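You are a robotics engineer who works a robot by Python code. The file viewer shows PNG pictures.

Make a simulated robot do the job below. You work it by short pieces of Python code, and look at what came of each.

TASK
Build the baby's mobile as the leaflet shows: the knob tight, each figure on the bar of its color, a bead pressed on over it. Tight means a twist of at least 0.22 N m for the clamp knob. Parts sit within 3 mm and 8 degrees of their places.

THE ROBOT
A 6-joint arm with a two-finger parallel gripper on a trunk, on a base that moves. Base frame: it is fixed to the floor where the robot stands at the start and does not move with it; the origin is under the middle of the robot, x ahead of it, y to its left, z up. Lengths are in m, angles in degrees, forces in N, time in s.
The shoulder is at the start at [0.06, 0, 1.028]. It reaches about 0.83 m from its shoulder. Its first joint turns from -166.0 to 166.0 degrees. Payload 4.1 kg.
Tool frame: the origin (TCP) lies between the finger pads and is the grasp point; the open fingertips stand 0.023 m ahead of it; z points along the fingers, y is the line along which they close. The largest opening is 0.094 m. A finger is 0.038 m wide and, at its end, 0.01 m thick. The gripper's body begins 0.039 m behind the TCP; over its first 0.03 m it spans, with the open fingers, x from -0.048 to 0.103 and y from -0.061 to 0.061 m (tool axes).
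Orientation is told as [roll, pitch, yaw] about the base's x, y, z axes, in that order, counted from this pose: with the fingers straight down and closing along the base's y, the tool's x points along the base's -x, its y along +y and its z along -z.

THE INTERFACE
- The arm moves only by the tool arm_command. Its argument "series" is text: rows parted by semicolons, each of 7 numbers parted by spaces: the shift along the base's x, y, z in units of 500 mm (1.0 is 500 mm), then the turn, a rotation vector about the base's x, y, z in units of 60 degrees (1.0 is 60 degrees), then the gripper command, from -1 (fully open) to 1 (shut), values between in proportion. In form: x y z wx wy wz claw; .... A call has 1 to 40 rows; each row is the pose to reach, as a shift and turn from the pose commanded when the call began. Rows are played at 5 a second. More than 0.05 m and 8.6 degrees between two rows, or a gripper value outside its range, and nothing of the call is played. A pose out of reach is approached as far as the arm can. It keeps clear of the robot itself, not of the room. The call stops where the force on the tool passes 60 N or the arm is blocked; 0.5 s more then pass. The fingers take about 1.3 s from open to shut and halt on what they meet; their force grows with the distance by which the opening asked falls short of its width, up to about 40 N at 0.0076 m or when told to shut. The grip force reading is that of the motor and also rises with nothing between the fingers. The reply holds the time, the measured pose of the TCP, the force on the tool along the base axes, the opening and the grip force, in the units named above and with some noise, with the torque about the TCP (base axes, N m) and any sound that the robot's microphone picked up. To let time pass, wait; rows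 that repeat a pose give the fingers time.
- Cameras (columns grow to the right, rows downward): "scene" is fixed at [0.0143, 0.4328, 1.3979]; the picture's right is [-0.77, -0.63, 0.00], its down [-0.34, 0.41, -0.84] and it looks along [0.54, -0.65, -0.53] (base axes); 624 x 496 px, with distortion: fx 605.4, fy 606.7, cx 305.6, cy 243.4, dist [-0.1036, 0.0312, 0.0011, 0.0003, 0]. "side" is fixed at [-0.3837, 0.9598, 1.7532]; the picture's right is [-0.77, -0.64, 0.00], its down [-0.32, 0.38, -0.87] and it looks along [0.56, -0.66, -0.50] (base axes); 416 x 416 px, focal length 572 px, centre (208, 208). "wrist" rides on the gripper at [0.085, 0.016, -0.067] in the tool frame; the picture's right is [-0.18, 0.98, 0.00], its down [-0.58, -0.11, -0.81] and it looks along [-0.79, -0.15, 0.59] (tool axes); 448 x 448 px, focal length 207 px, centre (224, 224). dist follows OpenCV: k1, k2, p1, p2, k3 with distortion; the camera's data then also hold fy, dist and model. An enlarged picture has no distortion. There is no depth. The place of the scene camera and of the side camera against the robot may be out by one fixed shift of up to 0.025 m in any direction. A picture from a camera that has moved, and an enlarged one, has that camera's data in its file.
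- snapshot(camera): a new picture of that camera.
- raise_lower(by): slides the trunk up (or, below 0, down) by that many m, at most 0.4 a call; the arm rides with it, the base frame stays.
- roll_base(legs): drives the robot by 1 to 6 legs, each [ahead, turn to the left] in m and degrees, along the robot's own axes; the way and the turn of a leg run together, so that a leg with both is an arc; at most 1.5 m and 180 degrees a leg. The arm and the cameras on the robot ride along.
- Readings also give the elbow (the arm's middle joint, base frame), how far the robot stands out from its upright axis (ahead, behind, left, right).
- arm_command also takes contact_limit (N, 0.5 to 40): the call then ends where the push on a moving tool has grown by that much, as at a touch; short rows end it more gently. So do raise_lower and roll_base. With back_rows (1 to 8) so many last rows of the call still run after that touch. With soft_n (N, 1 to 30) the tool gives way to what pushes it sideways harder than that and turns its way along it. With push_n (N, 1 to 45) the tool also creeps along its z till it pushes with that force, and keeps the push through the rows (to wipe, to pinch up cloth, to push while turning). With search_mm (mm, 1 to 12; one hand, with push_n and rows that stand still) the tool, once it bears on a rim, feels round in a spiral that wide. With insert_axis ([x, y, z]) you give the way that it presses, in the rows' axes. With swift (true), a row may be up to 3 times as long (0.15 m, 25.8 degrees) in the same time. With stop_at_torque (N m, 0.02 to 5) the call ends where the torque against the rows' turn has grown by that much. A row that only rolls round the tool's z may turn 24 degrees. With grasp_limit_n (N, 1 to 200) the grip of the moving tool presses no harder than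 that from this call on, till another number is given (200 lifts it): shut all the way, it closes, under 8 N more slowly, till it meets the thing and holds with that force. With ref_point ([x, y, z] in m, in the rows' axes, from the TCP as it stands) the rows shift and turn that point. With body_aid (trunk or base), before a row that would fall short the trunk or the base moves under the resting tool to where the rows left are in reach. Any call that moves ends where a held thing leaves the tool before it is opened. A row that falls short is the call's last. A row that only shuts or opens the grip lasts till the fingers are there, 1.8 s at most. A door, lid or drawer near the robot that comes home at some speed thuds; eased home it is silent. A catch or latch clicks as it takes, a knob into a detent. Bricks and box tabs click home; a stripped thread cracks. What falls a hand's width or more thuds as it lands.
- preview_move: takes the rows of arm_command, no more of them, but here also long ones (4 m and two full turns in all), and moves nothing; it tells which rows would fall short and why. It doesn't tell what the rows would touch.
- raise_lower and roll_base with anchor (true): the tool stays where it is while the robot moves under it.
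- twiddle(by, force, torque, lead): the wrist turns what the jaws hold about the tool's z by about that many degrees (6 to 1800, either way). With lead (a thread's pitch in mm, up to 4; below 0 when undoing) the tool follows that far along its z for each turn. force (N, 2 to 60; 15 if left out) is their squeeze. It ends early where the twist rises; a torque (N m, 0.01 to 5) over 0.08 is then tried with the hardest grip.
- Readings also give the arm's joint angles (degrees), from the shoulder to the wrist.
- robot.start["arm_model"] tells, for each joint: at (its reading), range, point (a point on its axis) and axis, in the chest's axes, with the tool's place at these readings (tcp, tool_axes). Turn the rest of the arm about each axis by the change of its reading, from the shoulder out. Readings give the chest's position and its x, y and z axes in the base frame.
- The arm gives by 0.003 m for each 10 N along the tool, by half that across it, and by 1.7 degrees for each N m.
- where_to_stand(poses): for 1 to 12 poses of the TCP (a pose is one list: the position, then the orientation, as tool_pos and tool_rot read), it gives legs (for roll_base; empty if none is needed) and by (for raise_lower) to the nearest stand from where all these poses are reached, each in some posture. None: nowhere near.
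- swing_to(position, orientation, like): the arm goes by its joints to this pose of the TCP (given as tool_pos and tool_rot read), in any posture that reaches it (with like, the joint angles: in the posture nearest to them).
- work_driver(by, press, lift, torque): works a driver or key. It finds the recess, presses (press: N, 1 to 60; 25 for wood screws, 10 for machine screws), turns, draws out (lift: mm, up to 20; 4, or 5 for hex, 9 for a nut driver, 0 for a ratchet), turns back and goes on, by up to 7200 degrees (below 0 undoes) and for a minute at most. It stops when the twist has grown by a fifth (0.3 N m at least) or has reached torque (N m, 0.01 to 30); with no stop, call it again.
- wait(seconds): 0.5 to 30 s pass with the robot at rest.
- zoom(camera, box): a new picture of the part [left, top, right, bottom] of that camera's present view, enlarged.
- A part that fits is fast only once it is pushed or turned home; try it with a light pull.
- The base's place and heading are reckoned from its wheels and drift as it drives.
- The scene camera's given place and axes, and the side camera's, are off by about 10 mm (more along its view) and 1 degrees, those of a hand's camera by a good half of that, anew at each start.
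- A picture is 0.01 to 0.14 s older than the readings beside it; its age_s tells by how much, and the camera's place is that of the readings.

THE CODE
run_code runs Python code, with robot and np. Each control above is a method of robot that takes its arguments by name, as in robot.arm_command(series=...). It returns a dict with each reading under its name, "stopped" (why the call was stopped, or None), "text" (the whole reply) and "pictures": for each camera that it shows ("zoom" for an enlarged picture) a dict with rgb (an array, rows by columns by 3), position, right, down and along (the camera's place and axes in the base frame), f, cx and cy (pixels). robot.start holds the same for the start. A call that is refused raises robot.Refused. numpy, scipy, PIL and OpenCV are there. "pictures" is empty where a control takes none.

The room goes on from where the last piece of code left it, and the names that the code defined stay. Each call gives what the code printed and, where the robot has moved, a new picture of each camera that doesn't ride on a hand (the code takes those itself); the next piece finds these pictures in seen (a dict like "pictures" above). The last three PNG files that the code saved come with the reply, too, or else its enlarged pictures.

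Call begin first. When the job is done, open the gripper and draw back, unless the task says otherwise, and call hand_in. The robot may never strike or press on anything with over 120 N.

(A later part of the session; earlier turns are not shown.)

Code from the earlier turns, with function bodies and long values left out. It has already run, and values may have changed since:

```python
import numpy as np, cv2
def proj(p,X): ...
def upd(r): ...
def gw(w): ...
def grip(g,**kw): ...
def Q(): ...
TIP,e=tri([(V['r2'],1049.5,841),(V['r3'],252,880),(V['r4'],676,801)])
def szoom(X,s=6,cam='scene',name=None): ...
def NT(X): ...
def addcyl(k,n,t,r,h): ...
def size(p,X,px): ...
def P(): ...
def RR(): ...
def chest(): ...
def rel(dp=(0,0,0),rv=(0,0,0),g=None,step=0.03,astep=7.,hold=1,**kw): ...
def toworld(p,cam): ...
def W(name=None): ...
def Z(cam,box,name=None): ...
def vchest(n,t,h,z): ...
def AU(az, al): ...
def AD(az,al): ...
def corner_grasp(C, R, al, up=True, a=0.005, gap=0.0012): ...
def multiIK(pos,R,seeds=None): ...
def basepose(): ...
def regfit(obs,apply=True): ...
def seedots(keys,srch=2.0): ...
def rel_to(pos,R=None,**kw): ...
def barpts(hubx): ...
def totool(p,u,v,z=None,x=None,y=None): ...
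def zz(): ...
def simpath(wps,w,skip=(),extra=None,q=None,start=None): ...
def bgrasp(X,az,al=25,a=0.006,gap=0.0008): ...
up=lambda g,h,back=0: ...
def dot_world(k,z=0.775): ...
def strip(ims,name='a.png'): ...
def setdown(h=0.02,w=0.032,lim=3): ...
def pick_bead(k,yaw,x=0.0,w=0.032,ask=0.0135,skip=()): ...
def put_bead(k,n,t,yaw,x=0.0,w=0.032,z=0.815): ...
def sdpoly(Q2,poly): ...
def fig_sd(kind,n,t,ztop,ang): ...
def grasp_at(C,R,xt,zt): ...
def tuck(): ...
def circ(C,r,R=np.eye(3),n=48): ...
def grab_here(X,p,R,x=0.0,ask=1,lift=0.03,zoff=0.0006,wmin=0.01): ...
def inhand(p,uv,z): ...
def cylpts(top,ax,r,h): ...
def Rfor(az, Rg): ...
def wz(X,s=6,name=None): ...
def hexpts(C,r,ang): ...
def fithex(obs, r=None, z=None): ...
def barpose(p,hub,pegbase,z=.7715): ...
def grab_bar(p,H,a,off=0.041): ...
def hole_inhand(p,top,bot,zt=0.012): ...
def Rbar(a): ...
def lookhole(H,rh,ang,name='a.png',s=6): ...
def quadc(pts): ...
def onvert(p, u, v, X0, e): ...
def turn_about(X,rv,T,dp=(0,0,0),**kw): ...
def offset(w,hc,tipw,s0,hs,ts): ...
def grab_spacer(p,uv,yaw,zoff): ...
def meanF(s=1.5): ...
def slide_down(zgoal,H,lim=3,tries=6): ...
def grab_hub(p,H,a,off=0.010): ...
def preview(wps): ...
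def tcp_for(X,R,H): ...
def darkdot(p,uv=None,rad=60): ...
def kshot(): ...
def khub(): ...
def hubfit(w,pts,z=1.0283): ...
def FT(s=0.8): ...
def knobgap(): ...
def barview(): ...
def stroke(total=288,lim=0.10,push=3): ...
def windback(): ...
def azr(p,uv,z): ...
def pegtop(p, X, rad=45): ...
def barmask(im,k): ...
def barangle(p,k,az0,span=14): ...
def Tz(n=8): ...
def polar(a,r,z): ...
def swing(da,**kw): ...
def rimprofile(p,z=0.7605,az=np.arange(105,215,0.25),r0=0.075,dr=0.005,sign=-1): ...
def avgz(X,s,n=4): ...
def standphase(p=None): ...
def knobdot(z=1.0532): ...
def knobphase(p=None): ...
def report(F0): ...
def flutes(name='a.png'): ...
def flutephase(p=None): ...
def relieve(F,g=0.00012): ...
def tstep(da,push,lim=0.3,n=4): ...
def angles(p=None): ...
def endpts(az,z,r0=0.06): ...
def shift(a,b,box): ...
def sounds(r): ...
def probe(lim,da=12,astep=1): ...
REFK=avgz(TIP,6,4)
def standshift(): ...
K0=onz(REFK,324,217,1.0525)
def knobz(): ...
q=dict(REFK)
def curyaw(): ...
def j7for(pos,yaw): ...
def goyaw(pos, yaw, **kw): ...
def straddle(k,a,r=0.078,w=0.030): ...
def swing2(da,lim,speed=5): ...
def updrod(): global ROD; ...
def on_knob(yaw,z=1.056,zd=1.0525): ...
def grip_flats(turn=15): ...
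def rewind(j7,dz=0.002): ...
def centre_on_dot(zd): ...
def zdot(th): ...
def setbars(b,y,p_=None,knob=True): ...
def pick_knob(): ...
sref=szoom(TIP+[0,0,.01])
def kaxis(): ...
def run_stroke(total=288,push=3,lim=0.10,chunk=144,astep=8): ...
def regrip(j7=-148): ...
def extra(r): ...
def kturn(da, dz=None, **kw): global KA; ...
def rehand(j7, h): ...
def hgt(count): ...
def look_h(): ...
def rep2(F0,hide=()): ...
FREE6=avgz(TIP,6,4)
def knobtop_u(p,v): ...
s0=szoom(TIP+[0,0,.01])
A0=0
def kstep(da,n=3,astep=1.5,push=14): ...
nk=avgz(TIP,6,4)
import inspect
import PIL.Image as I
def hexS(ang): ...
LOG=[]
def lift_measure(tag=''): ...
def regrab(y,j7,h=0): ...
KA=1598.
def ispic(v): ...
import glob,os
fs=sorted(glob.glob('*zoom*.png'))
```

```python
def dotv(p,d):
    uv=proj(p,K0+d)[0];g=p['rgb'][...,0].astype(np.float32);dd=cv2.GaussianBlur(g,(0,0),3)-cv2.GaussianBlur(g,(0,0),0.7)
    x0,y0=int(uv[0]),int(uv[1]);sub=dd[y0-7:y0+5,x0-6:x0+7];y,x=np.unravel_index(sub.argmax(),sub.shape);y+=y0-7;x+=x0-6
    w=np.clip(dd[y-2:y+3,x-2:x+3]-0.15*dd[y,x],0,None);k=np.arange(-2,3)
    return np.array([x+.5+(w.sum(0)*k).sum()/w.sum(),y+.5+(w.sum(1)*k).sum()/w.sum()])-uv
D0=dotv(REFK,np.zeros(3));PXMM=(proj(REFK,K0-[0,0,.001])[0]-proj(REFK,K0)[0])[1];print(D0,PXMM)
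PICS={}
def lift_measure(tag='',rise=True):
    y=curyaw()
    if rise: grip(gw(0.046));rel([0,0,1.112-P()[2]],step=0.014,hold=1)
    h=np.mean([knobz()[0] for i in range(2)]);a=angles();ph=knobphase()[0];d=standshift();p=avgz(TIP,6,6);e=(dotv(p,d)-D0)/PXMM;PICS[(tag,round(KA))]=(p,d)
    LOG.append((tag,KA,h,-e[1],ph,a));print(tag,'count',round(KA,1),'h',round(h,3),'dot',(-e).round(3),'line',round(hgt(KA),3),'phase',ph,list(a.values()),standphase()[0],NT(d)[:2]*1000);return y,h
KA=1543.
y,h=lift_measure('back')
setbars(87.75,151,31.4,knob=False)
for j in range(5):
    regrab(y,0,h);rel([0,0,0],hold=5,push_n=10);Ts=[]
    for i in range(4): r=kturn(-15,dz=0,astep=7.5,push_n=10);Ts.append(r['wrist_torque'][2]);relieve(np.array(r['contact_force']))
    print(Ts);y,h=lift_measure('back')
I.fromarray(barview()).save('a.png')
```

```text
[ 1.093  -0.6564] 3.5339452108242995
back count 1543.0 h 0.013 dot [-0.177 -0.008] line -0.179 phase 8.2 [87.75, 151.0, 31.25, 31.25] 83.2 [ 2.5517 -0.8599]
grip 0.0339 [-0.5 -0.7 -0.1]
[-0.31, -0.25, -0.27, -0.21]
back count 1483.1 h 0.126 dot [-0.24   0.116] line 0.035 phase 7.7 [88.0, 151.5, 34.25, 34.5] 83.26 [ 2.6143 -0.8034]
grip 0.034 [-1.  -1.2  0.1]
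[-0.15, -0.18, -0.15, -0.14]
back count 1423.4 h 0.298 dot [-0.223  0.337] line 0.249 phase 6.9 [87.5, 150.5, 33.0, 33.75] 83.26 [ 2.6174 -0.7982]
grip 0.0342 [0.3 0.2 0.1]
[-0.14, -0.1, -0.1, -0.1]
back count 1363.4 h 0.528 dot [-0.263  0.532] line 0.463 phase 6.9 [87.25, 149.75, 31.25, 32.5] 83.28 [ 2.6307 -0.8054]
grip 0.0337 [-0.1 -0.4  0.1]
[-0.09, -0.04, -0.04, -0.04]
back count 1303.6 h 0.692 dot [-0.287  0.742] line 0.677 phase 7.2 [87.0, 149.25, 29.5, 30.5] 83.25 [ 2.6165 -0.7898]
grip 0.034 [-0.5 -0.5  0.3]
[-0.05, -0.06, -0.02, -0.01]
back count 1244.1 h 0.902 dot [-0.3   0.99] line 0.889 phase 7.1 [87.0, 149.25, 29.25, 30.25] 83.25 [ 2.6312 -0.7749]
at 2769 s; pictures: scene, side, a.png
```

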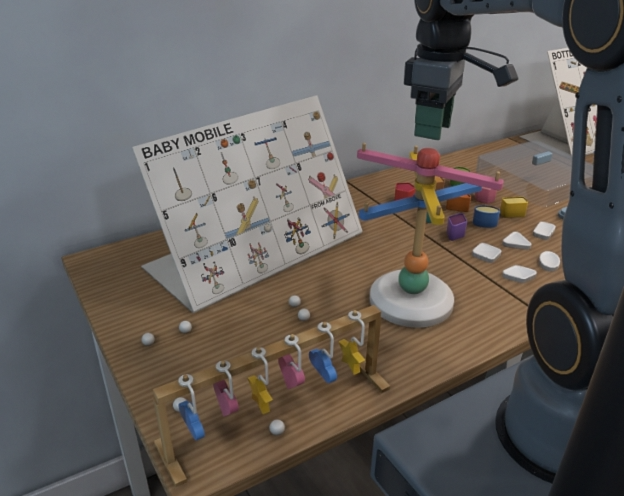

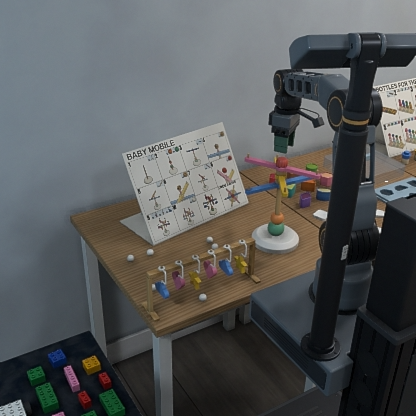

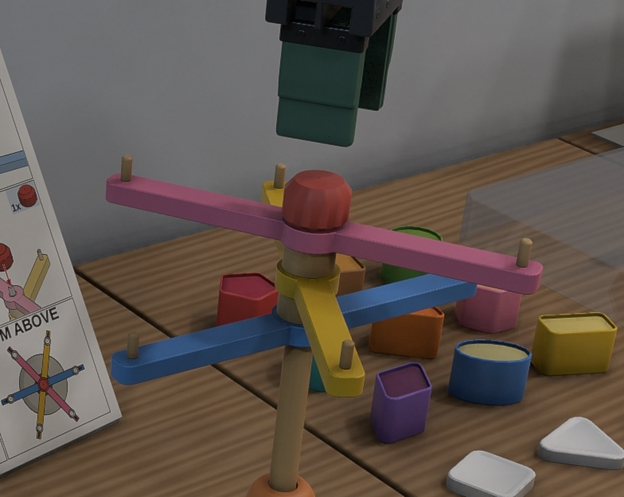

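```python
def fwd(n,da,push,astep=5,nt=2):
    out=[]
    for i in range(n):
        if push: r=kturn(da,dz=0,astep=astep,push_n=push)
        else: r=kturn(da,astep=astep)
        T,F=Tz(nt);out.append((round(KA),r['wrist_torque'][2],float(T[2]),float(F[2])));relieve(F)
        if not push and abs(F[2])>1.5: rel([0,0,F[2]*0.0002],hold=1)
        if extra(r): print(extra(r))
        if T[2]>(0.3 if push else 0.17): break
    print(out)
for j in range(3):
    regrab(y,-30,h);fwd(6,10,0);y,h=lift_measure('fwd')
I.fromarray(barview()).save('a.png')
```

```text
grip 0.0339 [ 0.2 -0.3  0.4]
[(1254, 0.01, 0.02, 0.2), (1264, 0.03, 0.0, 0.1), (1274, -0.02, 0.0, 0.1), (1284, 0.05, 0.045, 0.1), (1294, 0.01, 0.045, 0.1), (1304, 0.04, 0.06, -0.0)]
fwd count 1304.0 h 0.752 dot [-0.296  0.719] line 0.675 phase 7.2 [87.0, 149.25, 29.25, 30.25] 83.28 [ 2.6362 -0.806 ]
grip 0.0339 [-0.  -0.2  0.5]
[(1314, 0.07, 0.03, 0.1), (1324, 0.03, 0.035, -0.1), (1334, 0.06, 0.02, 0.2), (1344, 0.03, 0.04, 0.3), (1354, 0.05, 0.035, 0.3), (1364, 0.08, 0.045, -0.0)]
fwd count 1363.5 h 0.555 dot [-0.28   0.546] line 0.463 phase 8.6 [86.75, 148.75, 28.0, 29.0] 83.2 [ 2.4595 -0.9961]
grip 0.0341 [0.  0.1 0.1]
[(1374, 0.08, 0.035, -0.2), (1384, 0.12, 0.04, 0.3), (1393, 0.1, 0.035, 0.3), (1403, 0.1, 0.045, 0.4), (1413, 0.13, 0.075, 0.5), (1423, 0.05, 0.015, 0.1)]
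fwd count 1422.6 h 0.388 dot [-0.292  0.342] line 0.251 phase 8.8 [84.0, 143.75, 19.5, 21.5] 82.51 [ 3.1302 -1.6984]
at 2840 s; pictures: scene, side, a.png
```

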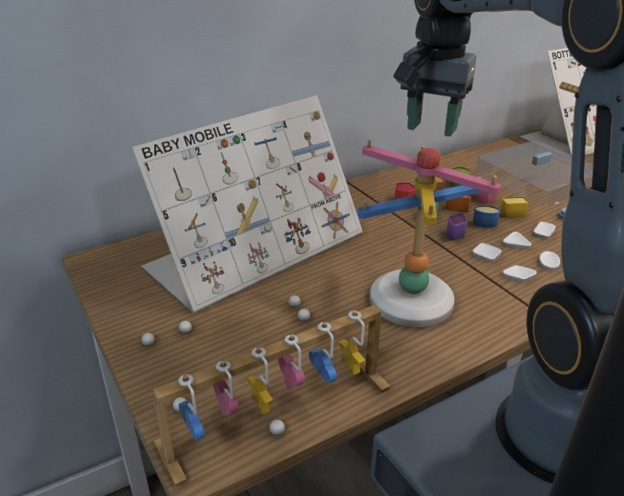

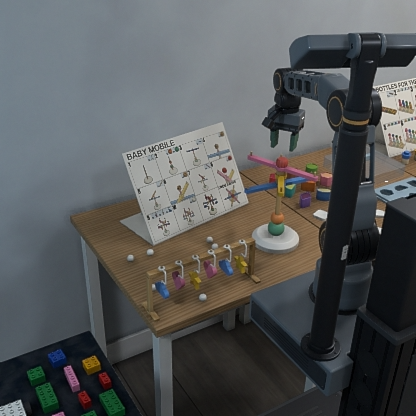

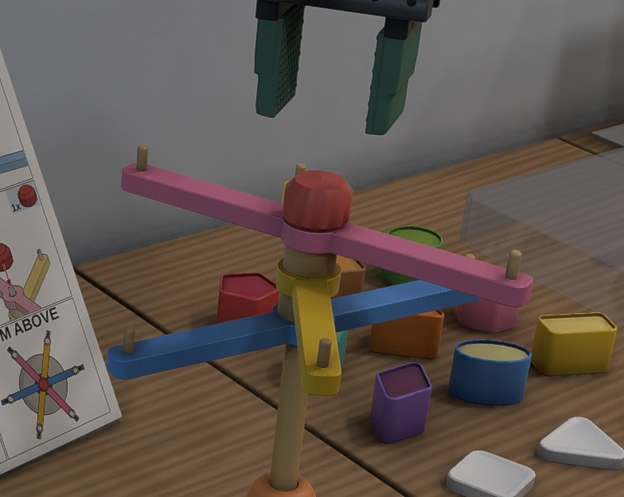

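```python
ims=[np.clip(v['rgb'],0,255).astype(np.uint8)[150:420,200:440] for v in (nk,FREE6,q,sref,s0,PICS[('fwd',1423)][0])]
I.fromarray(np.vstack([np.hstack(ims[:3]),np.hstack(ims[3:])])).resize((1440,1080),I.LANCZOS).save('a.png')
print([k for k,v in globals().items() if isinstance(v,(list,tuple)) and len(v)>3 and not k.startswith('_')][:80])
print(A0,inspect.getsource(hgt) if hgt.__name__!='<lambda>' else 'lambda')
```

```text
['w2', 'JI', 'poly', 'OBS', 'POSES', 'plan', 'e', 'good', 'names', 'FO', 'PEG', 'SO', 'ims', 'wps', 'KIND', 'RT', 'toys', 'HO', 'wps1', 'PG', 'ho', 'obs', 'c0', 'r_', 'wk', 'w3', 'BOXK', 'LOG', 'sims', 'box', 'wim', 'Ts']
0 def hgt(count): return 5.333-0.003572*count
at 2840 s; pictures: a.png
```

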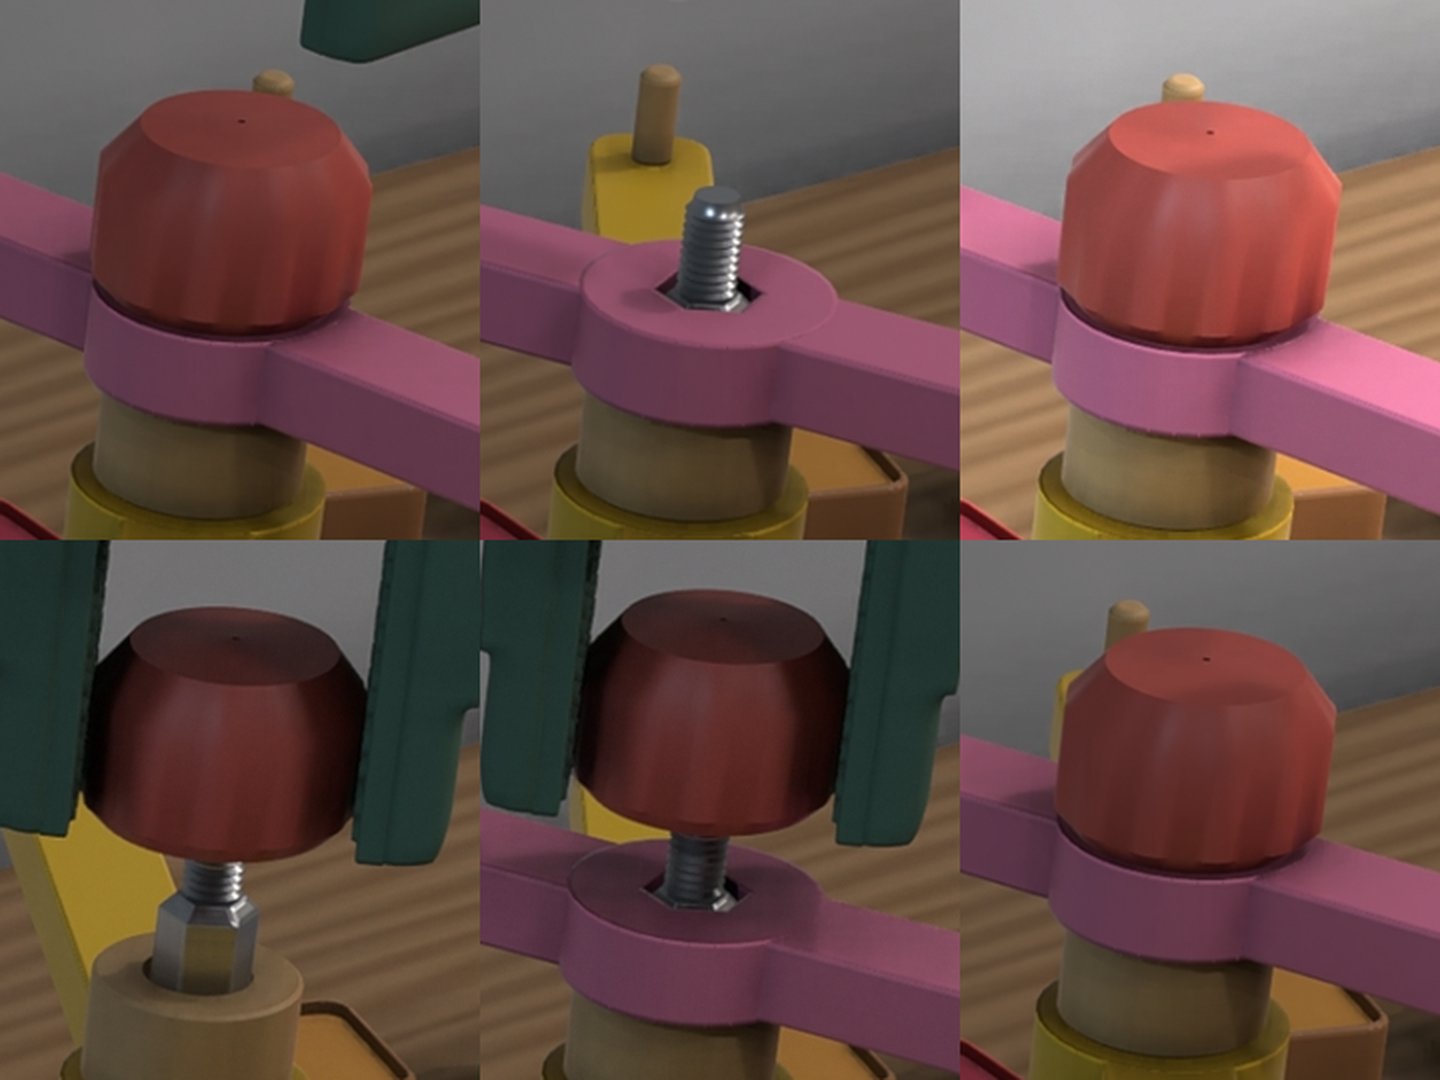

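```python
setbars(84,143.75,20.5,knob=False);updrod()
regrab(y,-60,h);rel([0,0,0],hold=5,push_n=12);print(Tz(3))
for i in range(6):
    r,T,a=kstep(6,n=5,astep=6,push=12)
    if T[2]>0.28: break
I.fromarray(barview()).save('a.png')
```

```text
stand shift [ 3.135  -1.7101]
grip 0.0338 [ 0.4 -1.1  0.4]
(array([ 0.113,  0.09 , -0.01 ]), array([ 0.2, -0.7, 11.5]))
1428.1 0.13 -0.004 [ 0.  -0.7 13.2] 0.0338 [83.75, 142.25, 18.25, 19.25] 81.98 []
1433.6 0.04 0.014 [-0.1 -0.4 11.3] 0.0336 [83.5, 141.5, 17.25, 18.0] 82.01 []
1439.6 0.05 0.018 [-0.2 -0.3 10.9] 0.0336 [83.25, 140.5, 15.75, 16.5] 82.03 []
1445.1 0.12 0.058 [ 1.   1.1 11.2] 0.0336 [83.0, 139.75, 14.25, 15.0] 82.01 []
1451.1 0.09 0.048 [ 1.3  1.9 10.8] 0.0336 [82.75, 138.75, 12.75, 13.5] 82.02 []
1456.7 0.14 0.058 [-0.3  4.3 11. ] 0.0336 [82.5, 138.0, 11.5, 12.25] 82.01 []
at 2873 s; pictures: scene, side, a.png
```

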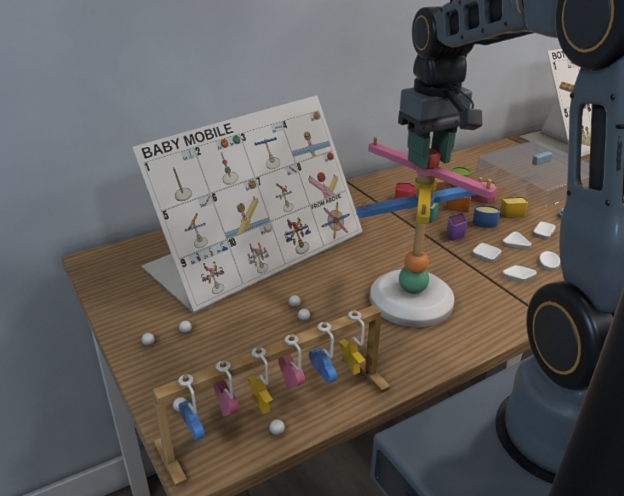

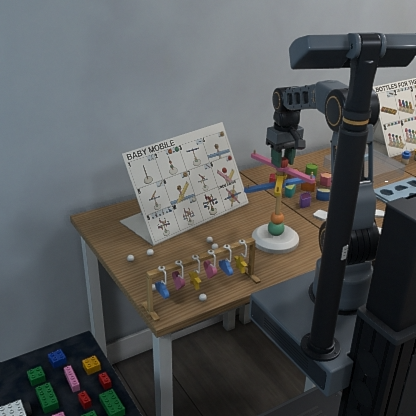

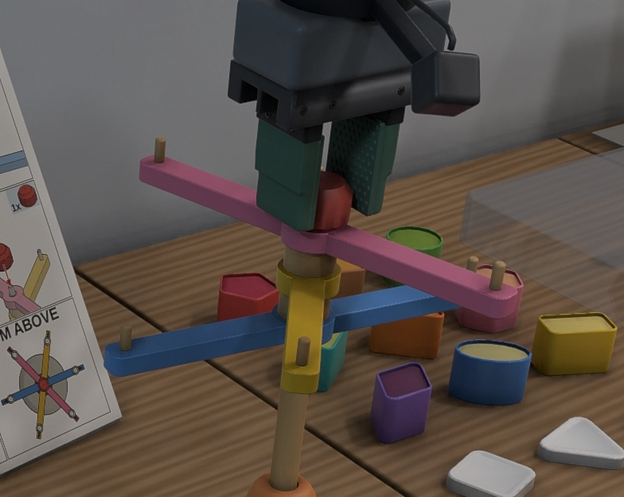

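```python
def crop(p,x0,y0,x1,y1,s=6,gain=1.8):
    im=np.clip(p['rgb'][y0:y1,x0:x1]*gain,0,255).astype(np.uint8);im=cv2.resize(im,None,fx=s,fy=s,interpolation=cv2.INTER_CUBIC)
    for y in range(y0,y1,10): cv2.putText(im,str(y),(0,(y-y0)*s+4),0,0.4,(255,255,255),1);cv2.line(im,(28,(y-y0)*s),(40,(y-y0)*s),(255,255,255),1)
    return im
I.fromarray(np.hstack([crop(sref,250,235,370,405),crop(FREE6,250,235,370,405)])).save('a.png')
```

```text
at 2873 s; pictures: a.png
```

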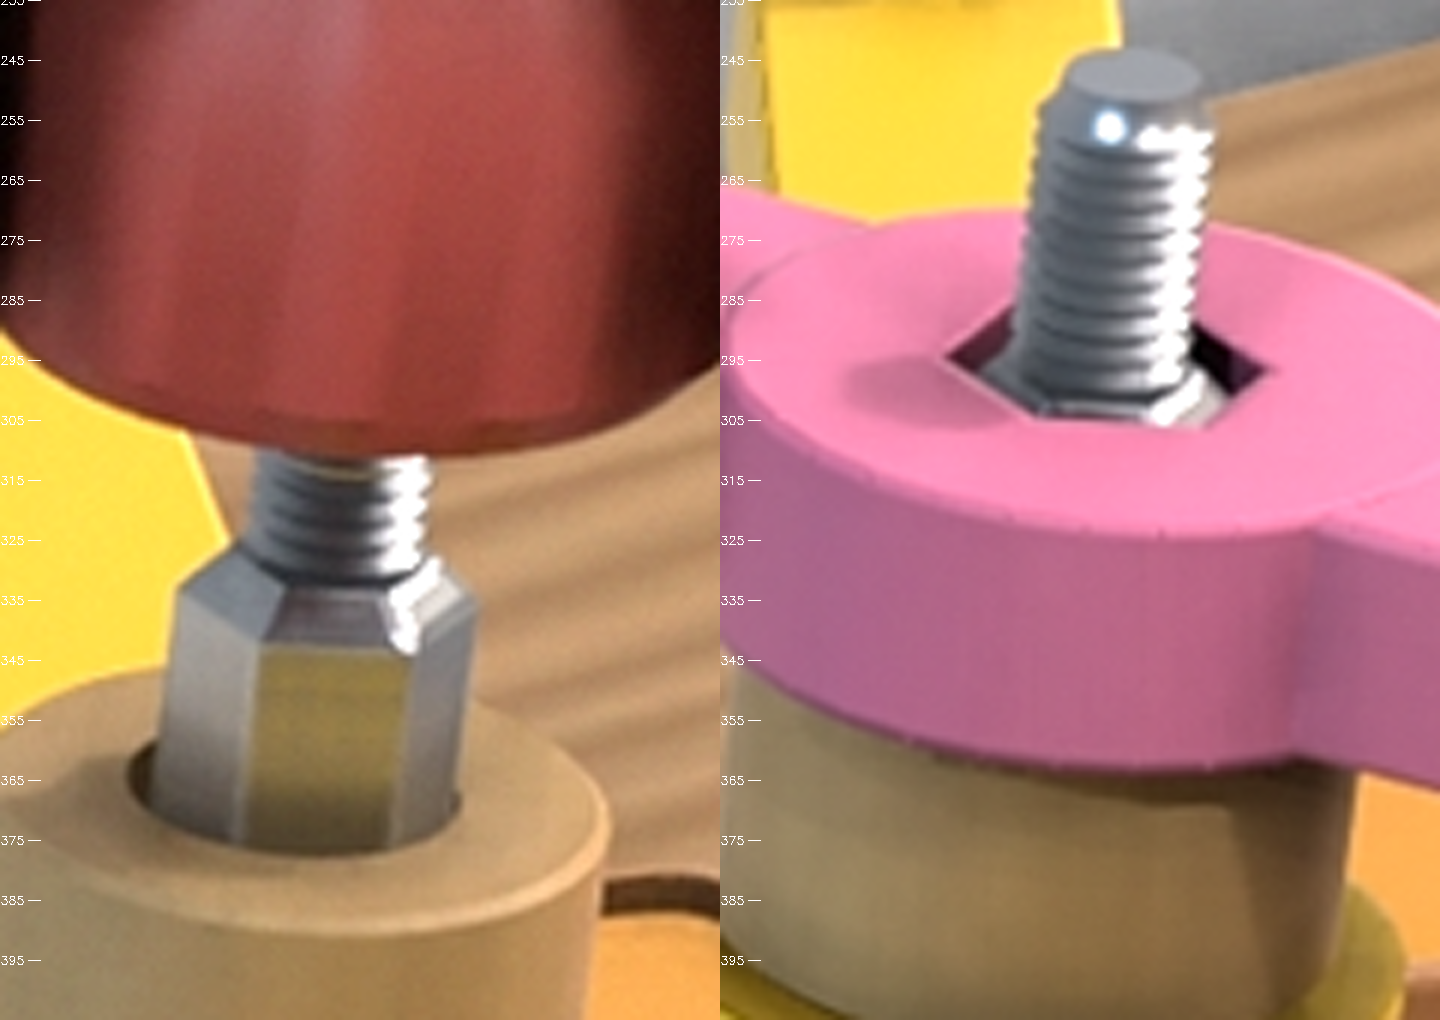

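```python
import time
def strokes(n,da=15,astep=15,push=14,tmax=0.52):
    for i in range(n):
        r=kturn(da,dz=0,astep=astep,push_n=push);F=np.array(r['contact_force']);print(round(KA),r['wrist_torque'][2],r['width'],F,extra(r));relieve(F)
        if r['width']>0.0345 or extra(r): break
    return r
strokes(8)
t0=time.time();T,F=Tz(6);print(T,F,angles(),standphase(),Q()[5],time.time()-t0)
t0=time.time(); r=upd(robot.wait(seconds=20)); print(time.time()-t0, r['wrist_torque'], angles())
I.fromarray(barview()).save('a.png')
```

```text
1471 0.18 0.0336 [ 1.   2.5 15.2] []
1486 0.21 0.0336 [ 2.4  2.  12.6] []
1501 0.21 0.0336 [ 2.   2.6 15.1] []
1516 0.29 0.0336 [ 3.6 -0.2 12.8] []
1531 0.29 0.0336 [ 4.1 -0.3 16.6] []
1546 0.31 0.034 [ 0.5 -0.1 13.7] []
1560 0.49 0.0338 [ 2.3  0.7 13.4] []
1575 0.42 0.0349 [ 0.9 -2.3  9.9] []
[-0.002  0.047  0.39 ] [ 1.7 -2.4 10.2] {'blue': 79.25, 'yellow': 132.75, 'pinkA': 2.5, 'pinkB': 4.25} (np.float64(80.6), np.float64(0.056)) 109.3 11.245273351669312
34.058127880096436 [0.07, 0.13, 0.19] {'blue': 79.75, 'yellow': 133.75, 'pinkA': 4.5, 'pinkB': 6.0}
at 2904 s; pictures: scene, side, a.png
```

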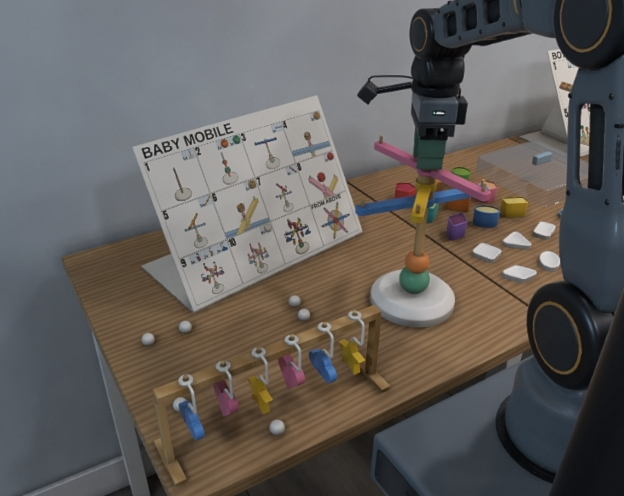

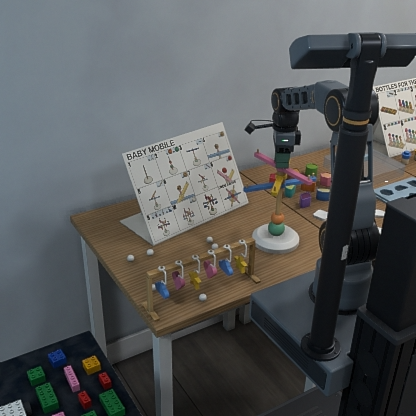

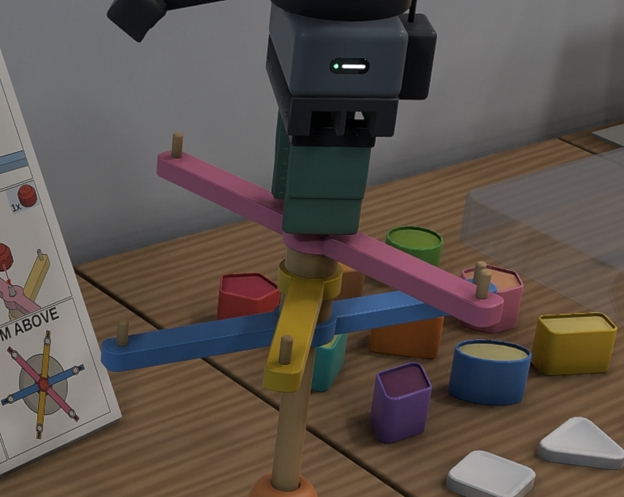

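```python
y,h=lift_measure('fwd');updrod()
ph=LOG[-1][4];KA=1543+((7.9-ph)%30)-(83.2-standphase()[0]);print('count by facets',KA)
a=angles();setbars(a['blue'],a['yellow'],(a['pinkA']+a['pinkB'])/2,knob=False)
def flats_yaw(j7):
    # hand yaw that lies on the knob's flats, with the wrist near j7
    ph=np.mean([knobphase()[0] for i in range(2)]);y0=curyaw()+(Q()[5]-j7);return y0+((ph-9.4-y0+15)%30-15)
yy=flats_yaw(-20);on_knob(yy,1.056,1.053);grip_flats();print(yy,curyaw(),Q()[5])
rel([0,0,0],hold=5,push_n=14);print(Tz(3),angles())
I.fromarray(barview()).save('a.png')
```

```text
fwd count 1575.4 h 0.068 dot [-0.211 -0.066] line -0.294 phase 19.8 [79.75, 134.25, 5.0, 6.5] 80.49 [ 2.2668 -2.2069]
stand shift [ 2.2604 -2.1978]
count by facets 1565.36
grip 0.0343 [-0.3 -0.2  0.3]
7.249999999999998 7.609412609539402 -21.4
(array([-0.023,  0.037,  0.183]), array([-0.4,  0.3, 13.3])) {'blue': 79.5, 'yellow': 134.0, 'pinkA': 6.0, 'pinkB': 7.0}
at 2922 s; pictures: scene, side, a.png
```

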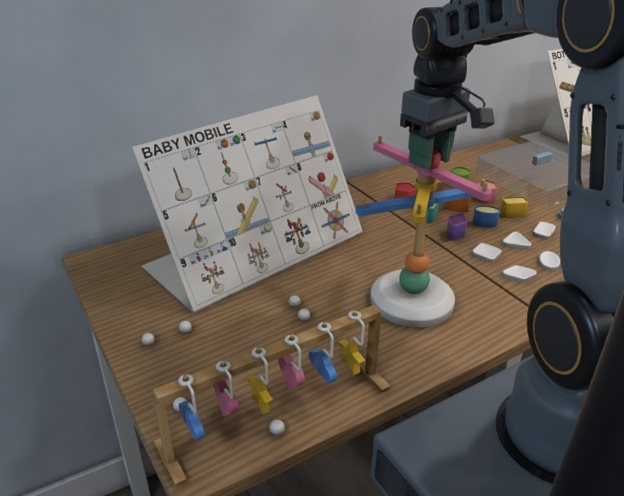

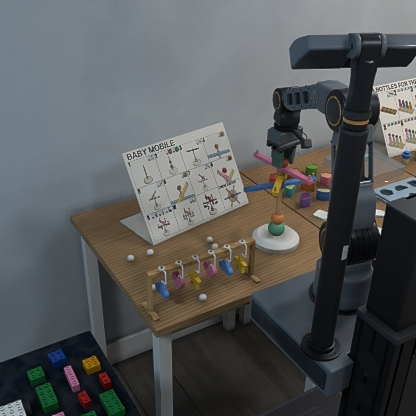

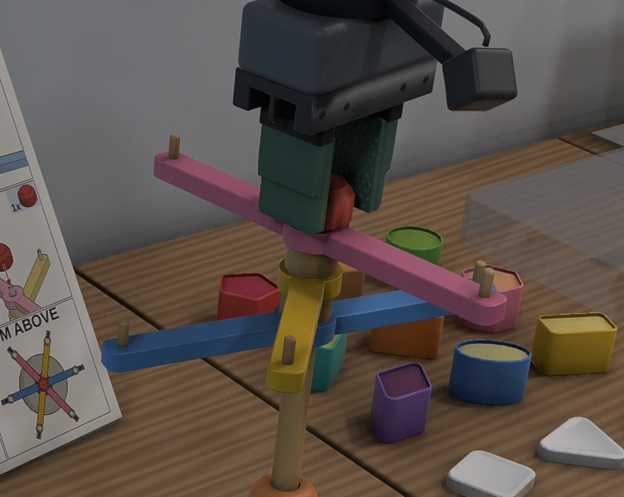

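```python
KA=1558.;SP=80.5
def sph():
    global SP
    s=standphase()[0];SP=SP+((s-SP+3.75)%7.5-3.75);return round(SP,2)
def angles(p=None):
    p=p or szoom(TIP-[0,0,.03],3);s=round(SP*4)/4
    return dict(blue=barangle(p,'blue',s),yellow=barangle(p,'yellow',s+60,16),pinkA=barangle(p,'pink',s-66,22),pinkB=barangle(p,'pink',s+114,22)-180)
def dev():
    s=sph();a=angles();return np.round([a['blue']-s,a['yellow']-s-60,(a['pinkA']+a['pinkB'])/2-s+60],2)
def state(tag=''):
    T,F=Tz(4);r=upd(robot.wait(seconds=0.5));d=dev();print(tag,'t',r['time_s'],'KA',round(KA,1),'T',T[2],F,r['width'],d,round(SP,2),extra(r));return T[2],F,d,r['width']
state()
for i in range(8):
    r=kturn(1.5,dz=0,astep=0.5,push_n=14);T,F,d,w_=state(r['wrist_torque'][2]);relieve(F)
    if d[2]<-18: break
for i in range(3):
    upd(robot.wait(seconds=8));state()
I.fromarray(barview()).save('a.png')
```

```text
t 2924.9 KA 1558.0 T 0.19 [-0.6  0.2 13.1] 0.0343 [ -0.22  -5.72 -13.34] 79.97 []
0.6 t 2928.5 KA 1558.8 T 0.492 [-0.8  0.4 12.9] 0.0343 [ -0.41  -6.16 -13.91] 79.91 []
0.56 t 2932.0 KA 1559.8 T 0.515 [-0.9 -0.1 12.6] 0.0343 [ -0.47  -6.22 -13.72] 79.97 []
0.54 t 2935.5 KA 1560.9 T 0.5 [-0.8  0.2 13.1] 0.0345 [ -0.46  -5.96 -13.58] 79.96 []
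0.47 t 2939.0 KA 1562.9 T 0.408 [-0.5 -0.1 12.7] 0.0346 [ -0.44  -5.94 -13.31] 79.94 []
0.42 t 2942.5 KA 1563.9 T 0.393 [-0.6  0.1 15.1] 0.0347 [ -0.18  -5.68 -13.18] 79.93 []
0.32 t 2946.1 KA 1565.5 T 0.38 [-0.8  0.2 13.2] 0.0348 [ -0.19  -5.69 -13.06] 79.94 []
0.41 t 2949.7 KA 1566.7 T 0.368 [-1.   0.3 12.8] 0.0348 [ -0.18  -5.68 -12.93] 79.93 []
0.28 t 2953.2 KA 1568.4 T 0.255 [-0.7  0.4 12.7] 0.0349 [ -0.18  -5.43 -12.81] 79.93 []
 t 2963.7 KA 1568.4 T 0.2 [-0.7  0.3 12.7] 0.0349 [  0.1   -5.15 -12.15] 79.9 []
 t 2974.3 KA 1568.4 T 0.198 [-0.6  0.4 12.9] 0.0349 [  0.08  -4.67 -11.67] 79.92 []
 t 2984.8 KA 1568.4 T 0.178 [-0.4  0.5 12.7] 0.0349 [  0.33  -4.42 -11.17] 79.92 []
at 2985 s; pictures: scene, side, a.png
```

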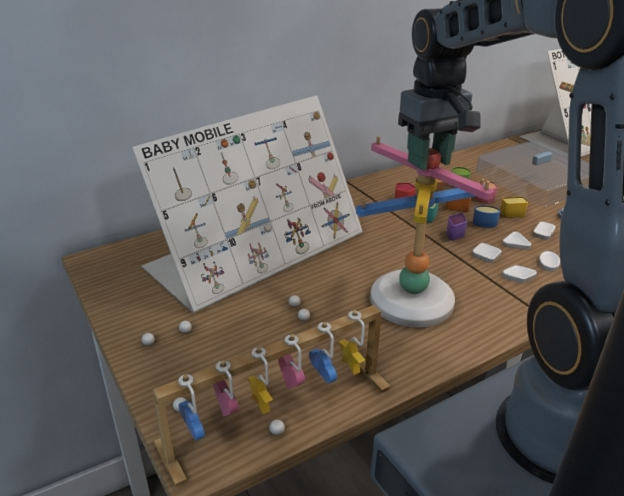

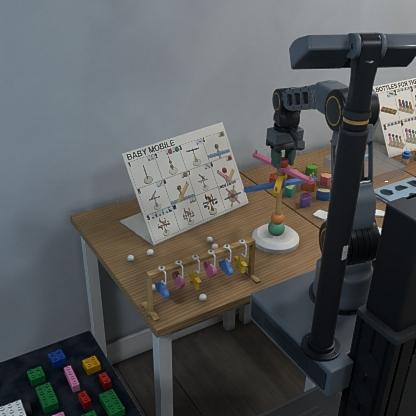

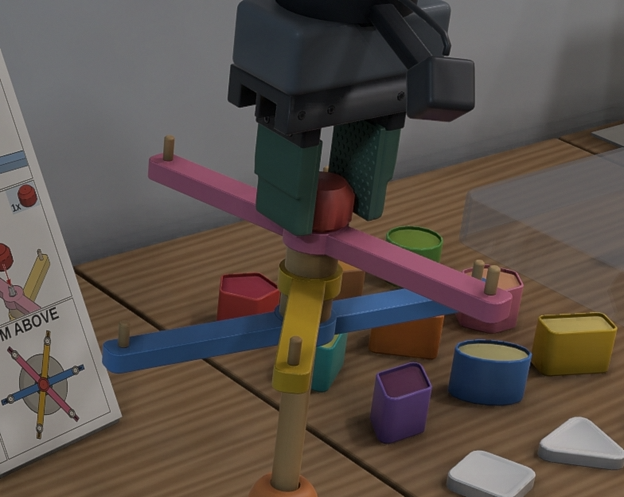

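```python
y,h=lift_measure('stop');print([knobphase() for i in range(3)],dev())
yy=y+13;on_knob(yy,1.056,1.053);r=grip(1);print(r['width'],Q()[5])
rel([0,0,0],hold=5,push_n=14);T,F,d,w_=state();relieve(F)
KA=1559.
for i in range(6):
    r=kturn(-0.6,dz=0,astep=0.3,hold=2);T,F,d,w_=state(r['wrist_torque'][2])
    if T<-0.15: break
I.fromarray(barview()).save('a.png')
```

```text
stop count 1568.4 h 0.083 dot [-0.225 -0.073] line -0.269 phase 16.5 [80.25, 135.5, 8.5, 9.25] 87.45 [ 2.2894 -2.1985]
[(np.float64(16.4), np.float64(0.0145)), (np.float64(16.4), np.float64(0.0142)), (np.float64(16.4), np.float64(0.0141))] [  0.31  -4.44 -10.94]
0.0343 -22.6
 t 2999.2 KA 1568.4 T 0.072 [ 1.  -1.8 13. ] 0.034 [  0.36  -4.14 -10.76] 79.89 []
0.03 t 3003.1 KA 1558.6 T 0.017 [ 1.  -1.8 12.8] 0.034 [  0.65  -3.85 -10.1 ] 79.85 []
-0.01 t 3006.5 KA 1558.1 T 0.048 [ 1.1 -2.  14.9] 0.034 [ 0.63 -3.37 -9.62] 79.87 []
-0.02 t 3009.9 KA 1557.7 T 0.018 [ 1.2 -1.9 14.7] 0.034 [ 0.88 -3.12 -9.12] 79.87 []
-0.04 t 3013.3 KA 1557.3 T 0.005 [ 1.3 -2.1 14.7] 0.034 [ 1.13 -2.87 -8.62] 79.87 []
-0.06 t 3016.7 KA 1556.7 T -0.012 [ 0.6 -1.7 14.3] 0.034 [ 1.13 -2.62 -8.25] 79.87 []
-0.02 t 3020.1 KA 1556.1 T 0.03 [ 1.3  1.7 15. ] 0.034 [ 1.16 -2.34 -7.72] 79.84 []
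at 3020 s; pictures: scene, side, a.png
```

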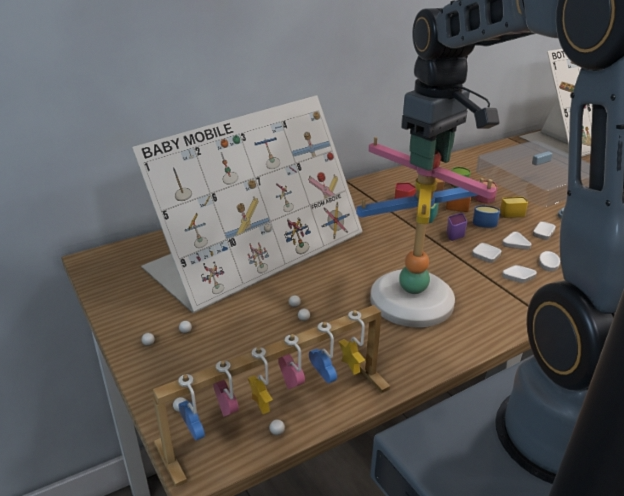

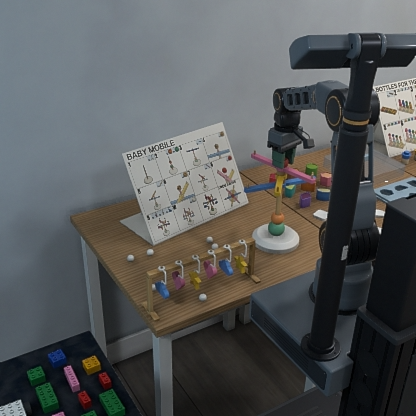

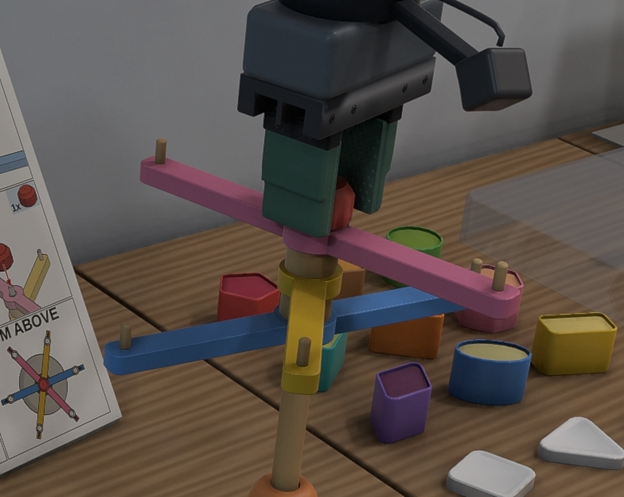

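```python
for i in range(9):
    r=kturn(1.0,dz=0,astep=0.5,push_n=14);T,F,d,w_=state(r['wrist_torque'][2]);relieve(F)
    if T>0.36: break
I.fromarray(barview()).save('a.png')
```

```text
0.12 t 3023.6 KA 1556.9 T 0.088 [ 1.2  1.6 15. ] 0.0339 [ 1.09 -2.91 -8.66] 79.91 []
0.13 t 3027.4 KA 1557.6 T 0.105 [-1.1  0.  12.6] 0.0339 [ 0.88 -3.37 -9.12] 79.87 []
0.3 t 3030.8 KA 1558.2 T 0.28 [-0.9  0.3 15. ] 0.0339 [ 0.63 -3.62 -9.62] 79.87 []
0.56 t 3034.1 KA 1558.5 T 0.492 [-1.3  0.  14.8] 0.0339 [ 0.66 -3.59 -9.84] 79.84 []
at 3034 s; pictures: scene, side, a.png
```

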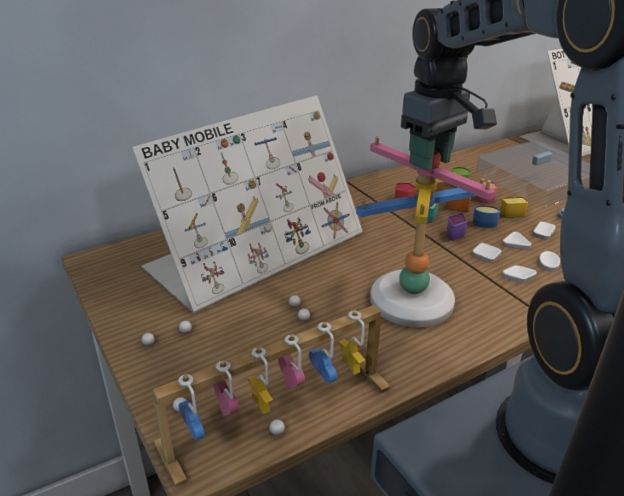

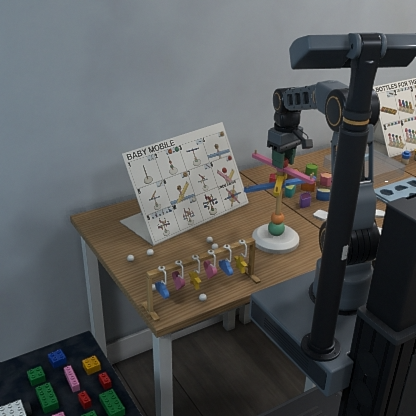

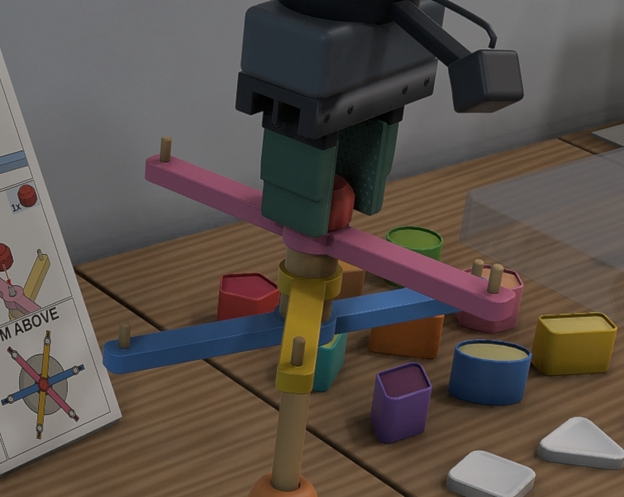

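```python
rel([0,0,0],[0,0,1.2],hold=2);KA-=0.6
print(state(),list(PICS))
y,h=lift_measure('stop2')
pa,da=PICS[('back',1244)];pb_,db=PICS[('back',1543)];pc_,dc=PICS[('back',1423)]
print(NT(da)[:2]*1000,NT(db)[:2]*1000)
def prof(p,u0,u1): return p['rgb'][:,u0:u1].mean(1)
for nm,(u0,u1) in dict(left=(262,270),mid=(285,293),right=(335,343)).items():
    for lab,pp in (('1423',pc_),('1543',pb_)):
        A=prof(pa,u0,u1);B=prof(pp,u0,u1);gA=np.linalg.norm(np.gradient(A,axis=0),axis=1);gB=np.linalg.norm(np.gradient(B,axis=0),axis=1);out=[]
        from scipy.signal import find_peaks
        for k in find_peaks(gA,height=5,distance=6)[0]:
            if k<190 or k>490: continue
            def cen(g,k):
                j=k-4+g[k-4:k+6].argmax();w=np.clip(g[j-3:j+4]-0.3*g[j],0,None);return j+(w*np.arange(-3,4)[:len(w)]).sum()/w.sum()
            out.append((int(k),round((cen(gB,k)-cen(gA,k))/PXMM,2)))
        print(nm,lab,out)
pp=avgz(TIP-[0,0,.035],6,4)
I.fromarray(np.hstack([crop(pp,230,60,400,470,3,1.7)])).save('a.png')
I.fromarray(np.hstack([crop(pa,235,190,395,497,3,1.7),crop(pb_,235,190,395,497,3,1.7)])).save('b.png')
```

```text
t 3037.3 KA 1557.9 T 0.118 [-0.8  0.4 15.1] 0.0339 [ 0.65 -3.35 -9.6 ] 79.85 []
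(np.float64(0.118), array([-0.8,  0.4, 15.1]), array([ 0.65, -3.35, -9.6 ]), 0.0339) [('back', 1543), ('back', 1483), ('back', 1423), ('back', 1363), ('back', 1304), ('back', 1244), ('fwd', 1304), ('fwd', 1364), ('fwd', 1423), ('fwd', 1575), ('stop', 1568)]
stop2 count 1557.9 h -0.084 dot [-0.24 -0.08] line -0.232 phase 16.3 [80.75, 136.5, 10.25, 10.75] 87.37 [ 2.2775 -2.1888]
[ 2.6312 -0.7749] [ 2.5517 -0.8599]
left 1423 [(209, np.float64(0.44)), (299, np.float64(0.54)), (309, np.float64(0.14)), (351, np.float64(0.22)), (401, np.float64(0.22)), (410, np.float64(0.01)), (450, np.float64(0.0))]
left 1543 [(209, np.float64(0.94)), (299, np.float64(0.91)), (309, np.float64(0.42)), (351, np.float64(0.51)), (401, np.float64(0.27)), (410, np.float64(0.18)), (450, np.float64(0.11))]
mid 1423 [(195, np.float64(0.56)), (225, np.float64(0.64)), (307, np.float64(0.61)), (317, np.float64(0.19)), (358, np.float64(0.31)), (407, np.float64(0.08)), (416, np.float64(-0.34)), (428, np.float64(-0.42))]
mid 1543 [(195, np.float64(0.95)), (225, np.float64(0.97)), (307, np.float64(0.96)), (317, np.float64(0.47)), (358, np.float64(0.59)), (407, np.float64(0.29)), (416, np.float64(-0.11)), (428, np.float64(-0.21))]
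right 1423 [(196, np.float64(0.59)), (206, np.float64(-0.48)), (231, np.float64(0.59)), (312, np.float64(1.21)), (320, np.float64(0.19)), (359, np.float64(0.16)), (366, np.float64(-1.8)), (413, np.float64(-0.05)), (440, np.float64(-0.93))]
right 1543 [(196, np.float64(0.91)), (206, np.float64(-0.33)), (231, np.float64(1.04)), (312, np.float64(-0.09)), (320, np.float64(0.51)), (359, np.float64(0.51)), (366, np.float64(-1.53)), (413, np.float64(0.06)), (440, np.float64(-0.26))]
at 3040 s; pictures: scene, side, a.png, b.png
```

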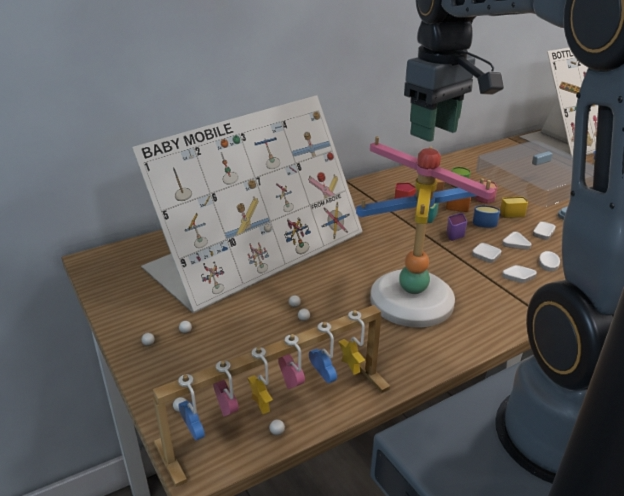

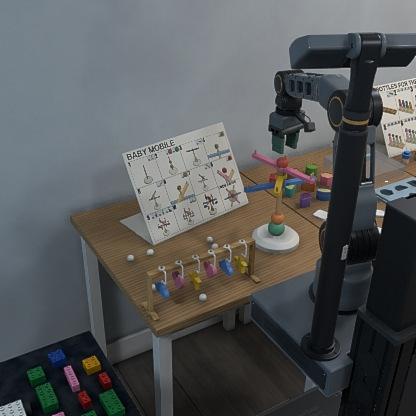

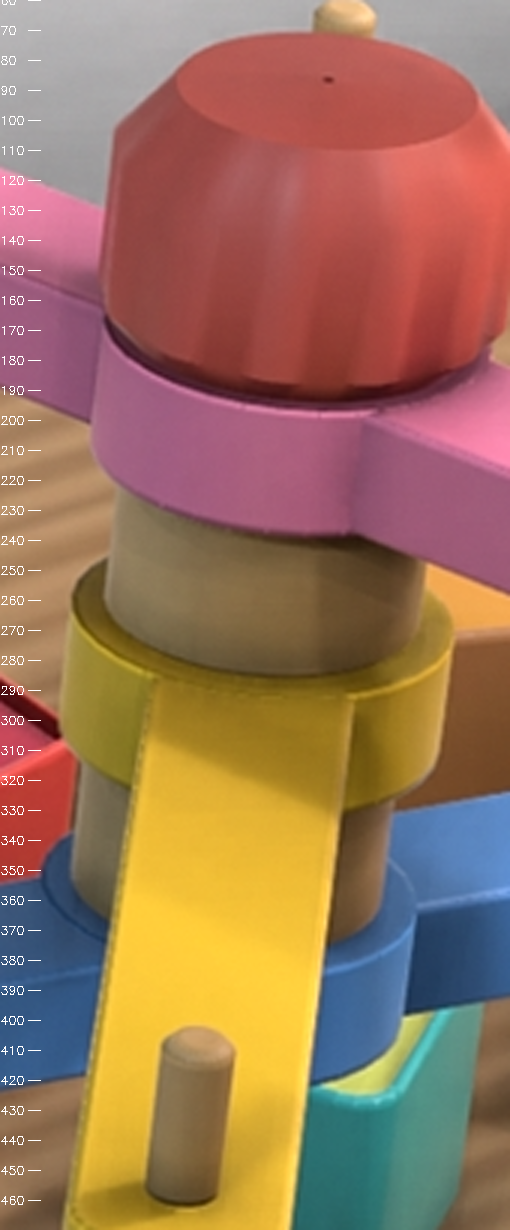

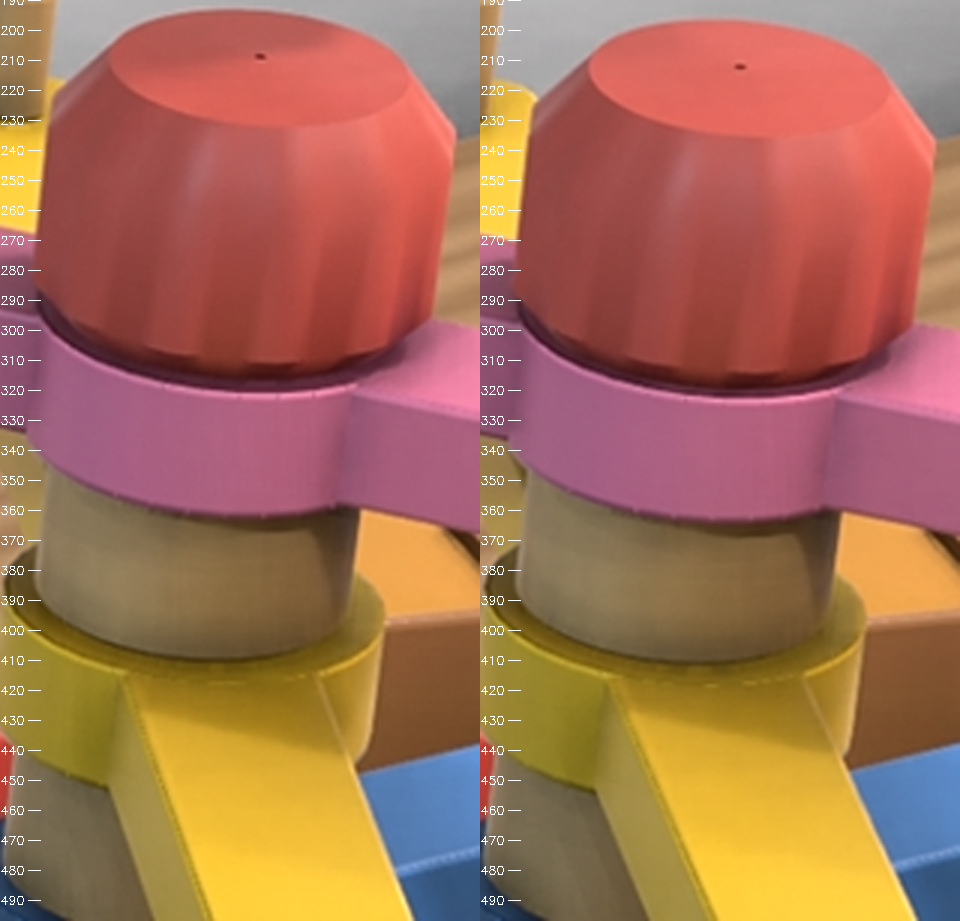

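```python
a=angles();setbars(a['blue'],a['yellow'],(a['pinkA']+a['pinkB'])/2,knob=False)
on_knob(y,1.056,1.053);r=grip(1);print(r['width'],Q()[5])
rel([0,0,0],hold=8,push_n=21);T,F,d,w_=state();relieve(F)
for i in range(6):
    r=kturn(1.0,dz=0,astep=0.5,push_n=21);T,F,d,w_=state(r['wrist_torque'][2]);relieve(F)
    if T>0.36: break
print(P())
I.fromarray(barview()).save('a.png')
```

```text
0.0341 -24.0
 t 3051.9 KA 1557.9 T 0.045 [-1.2  1.1 19.5] 0.0341 [ 0.88 -3.37 -9.37] 79.87 []
0.41 t 3055.7 KA 1558.4 T 0.387 [-0.9  1.1 21.3] 0.0341 [ 0.61 -3.64 -9.64] 79.89 []
[ 0.4271 -0.3682  1.0559]
at 3056 s; pictures: scene, side, a.png
```

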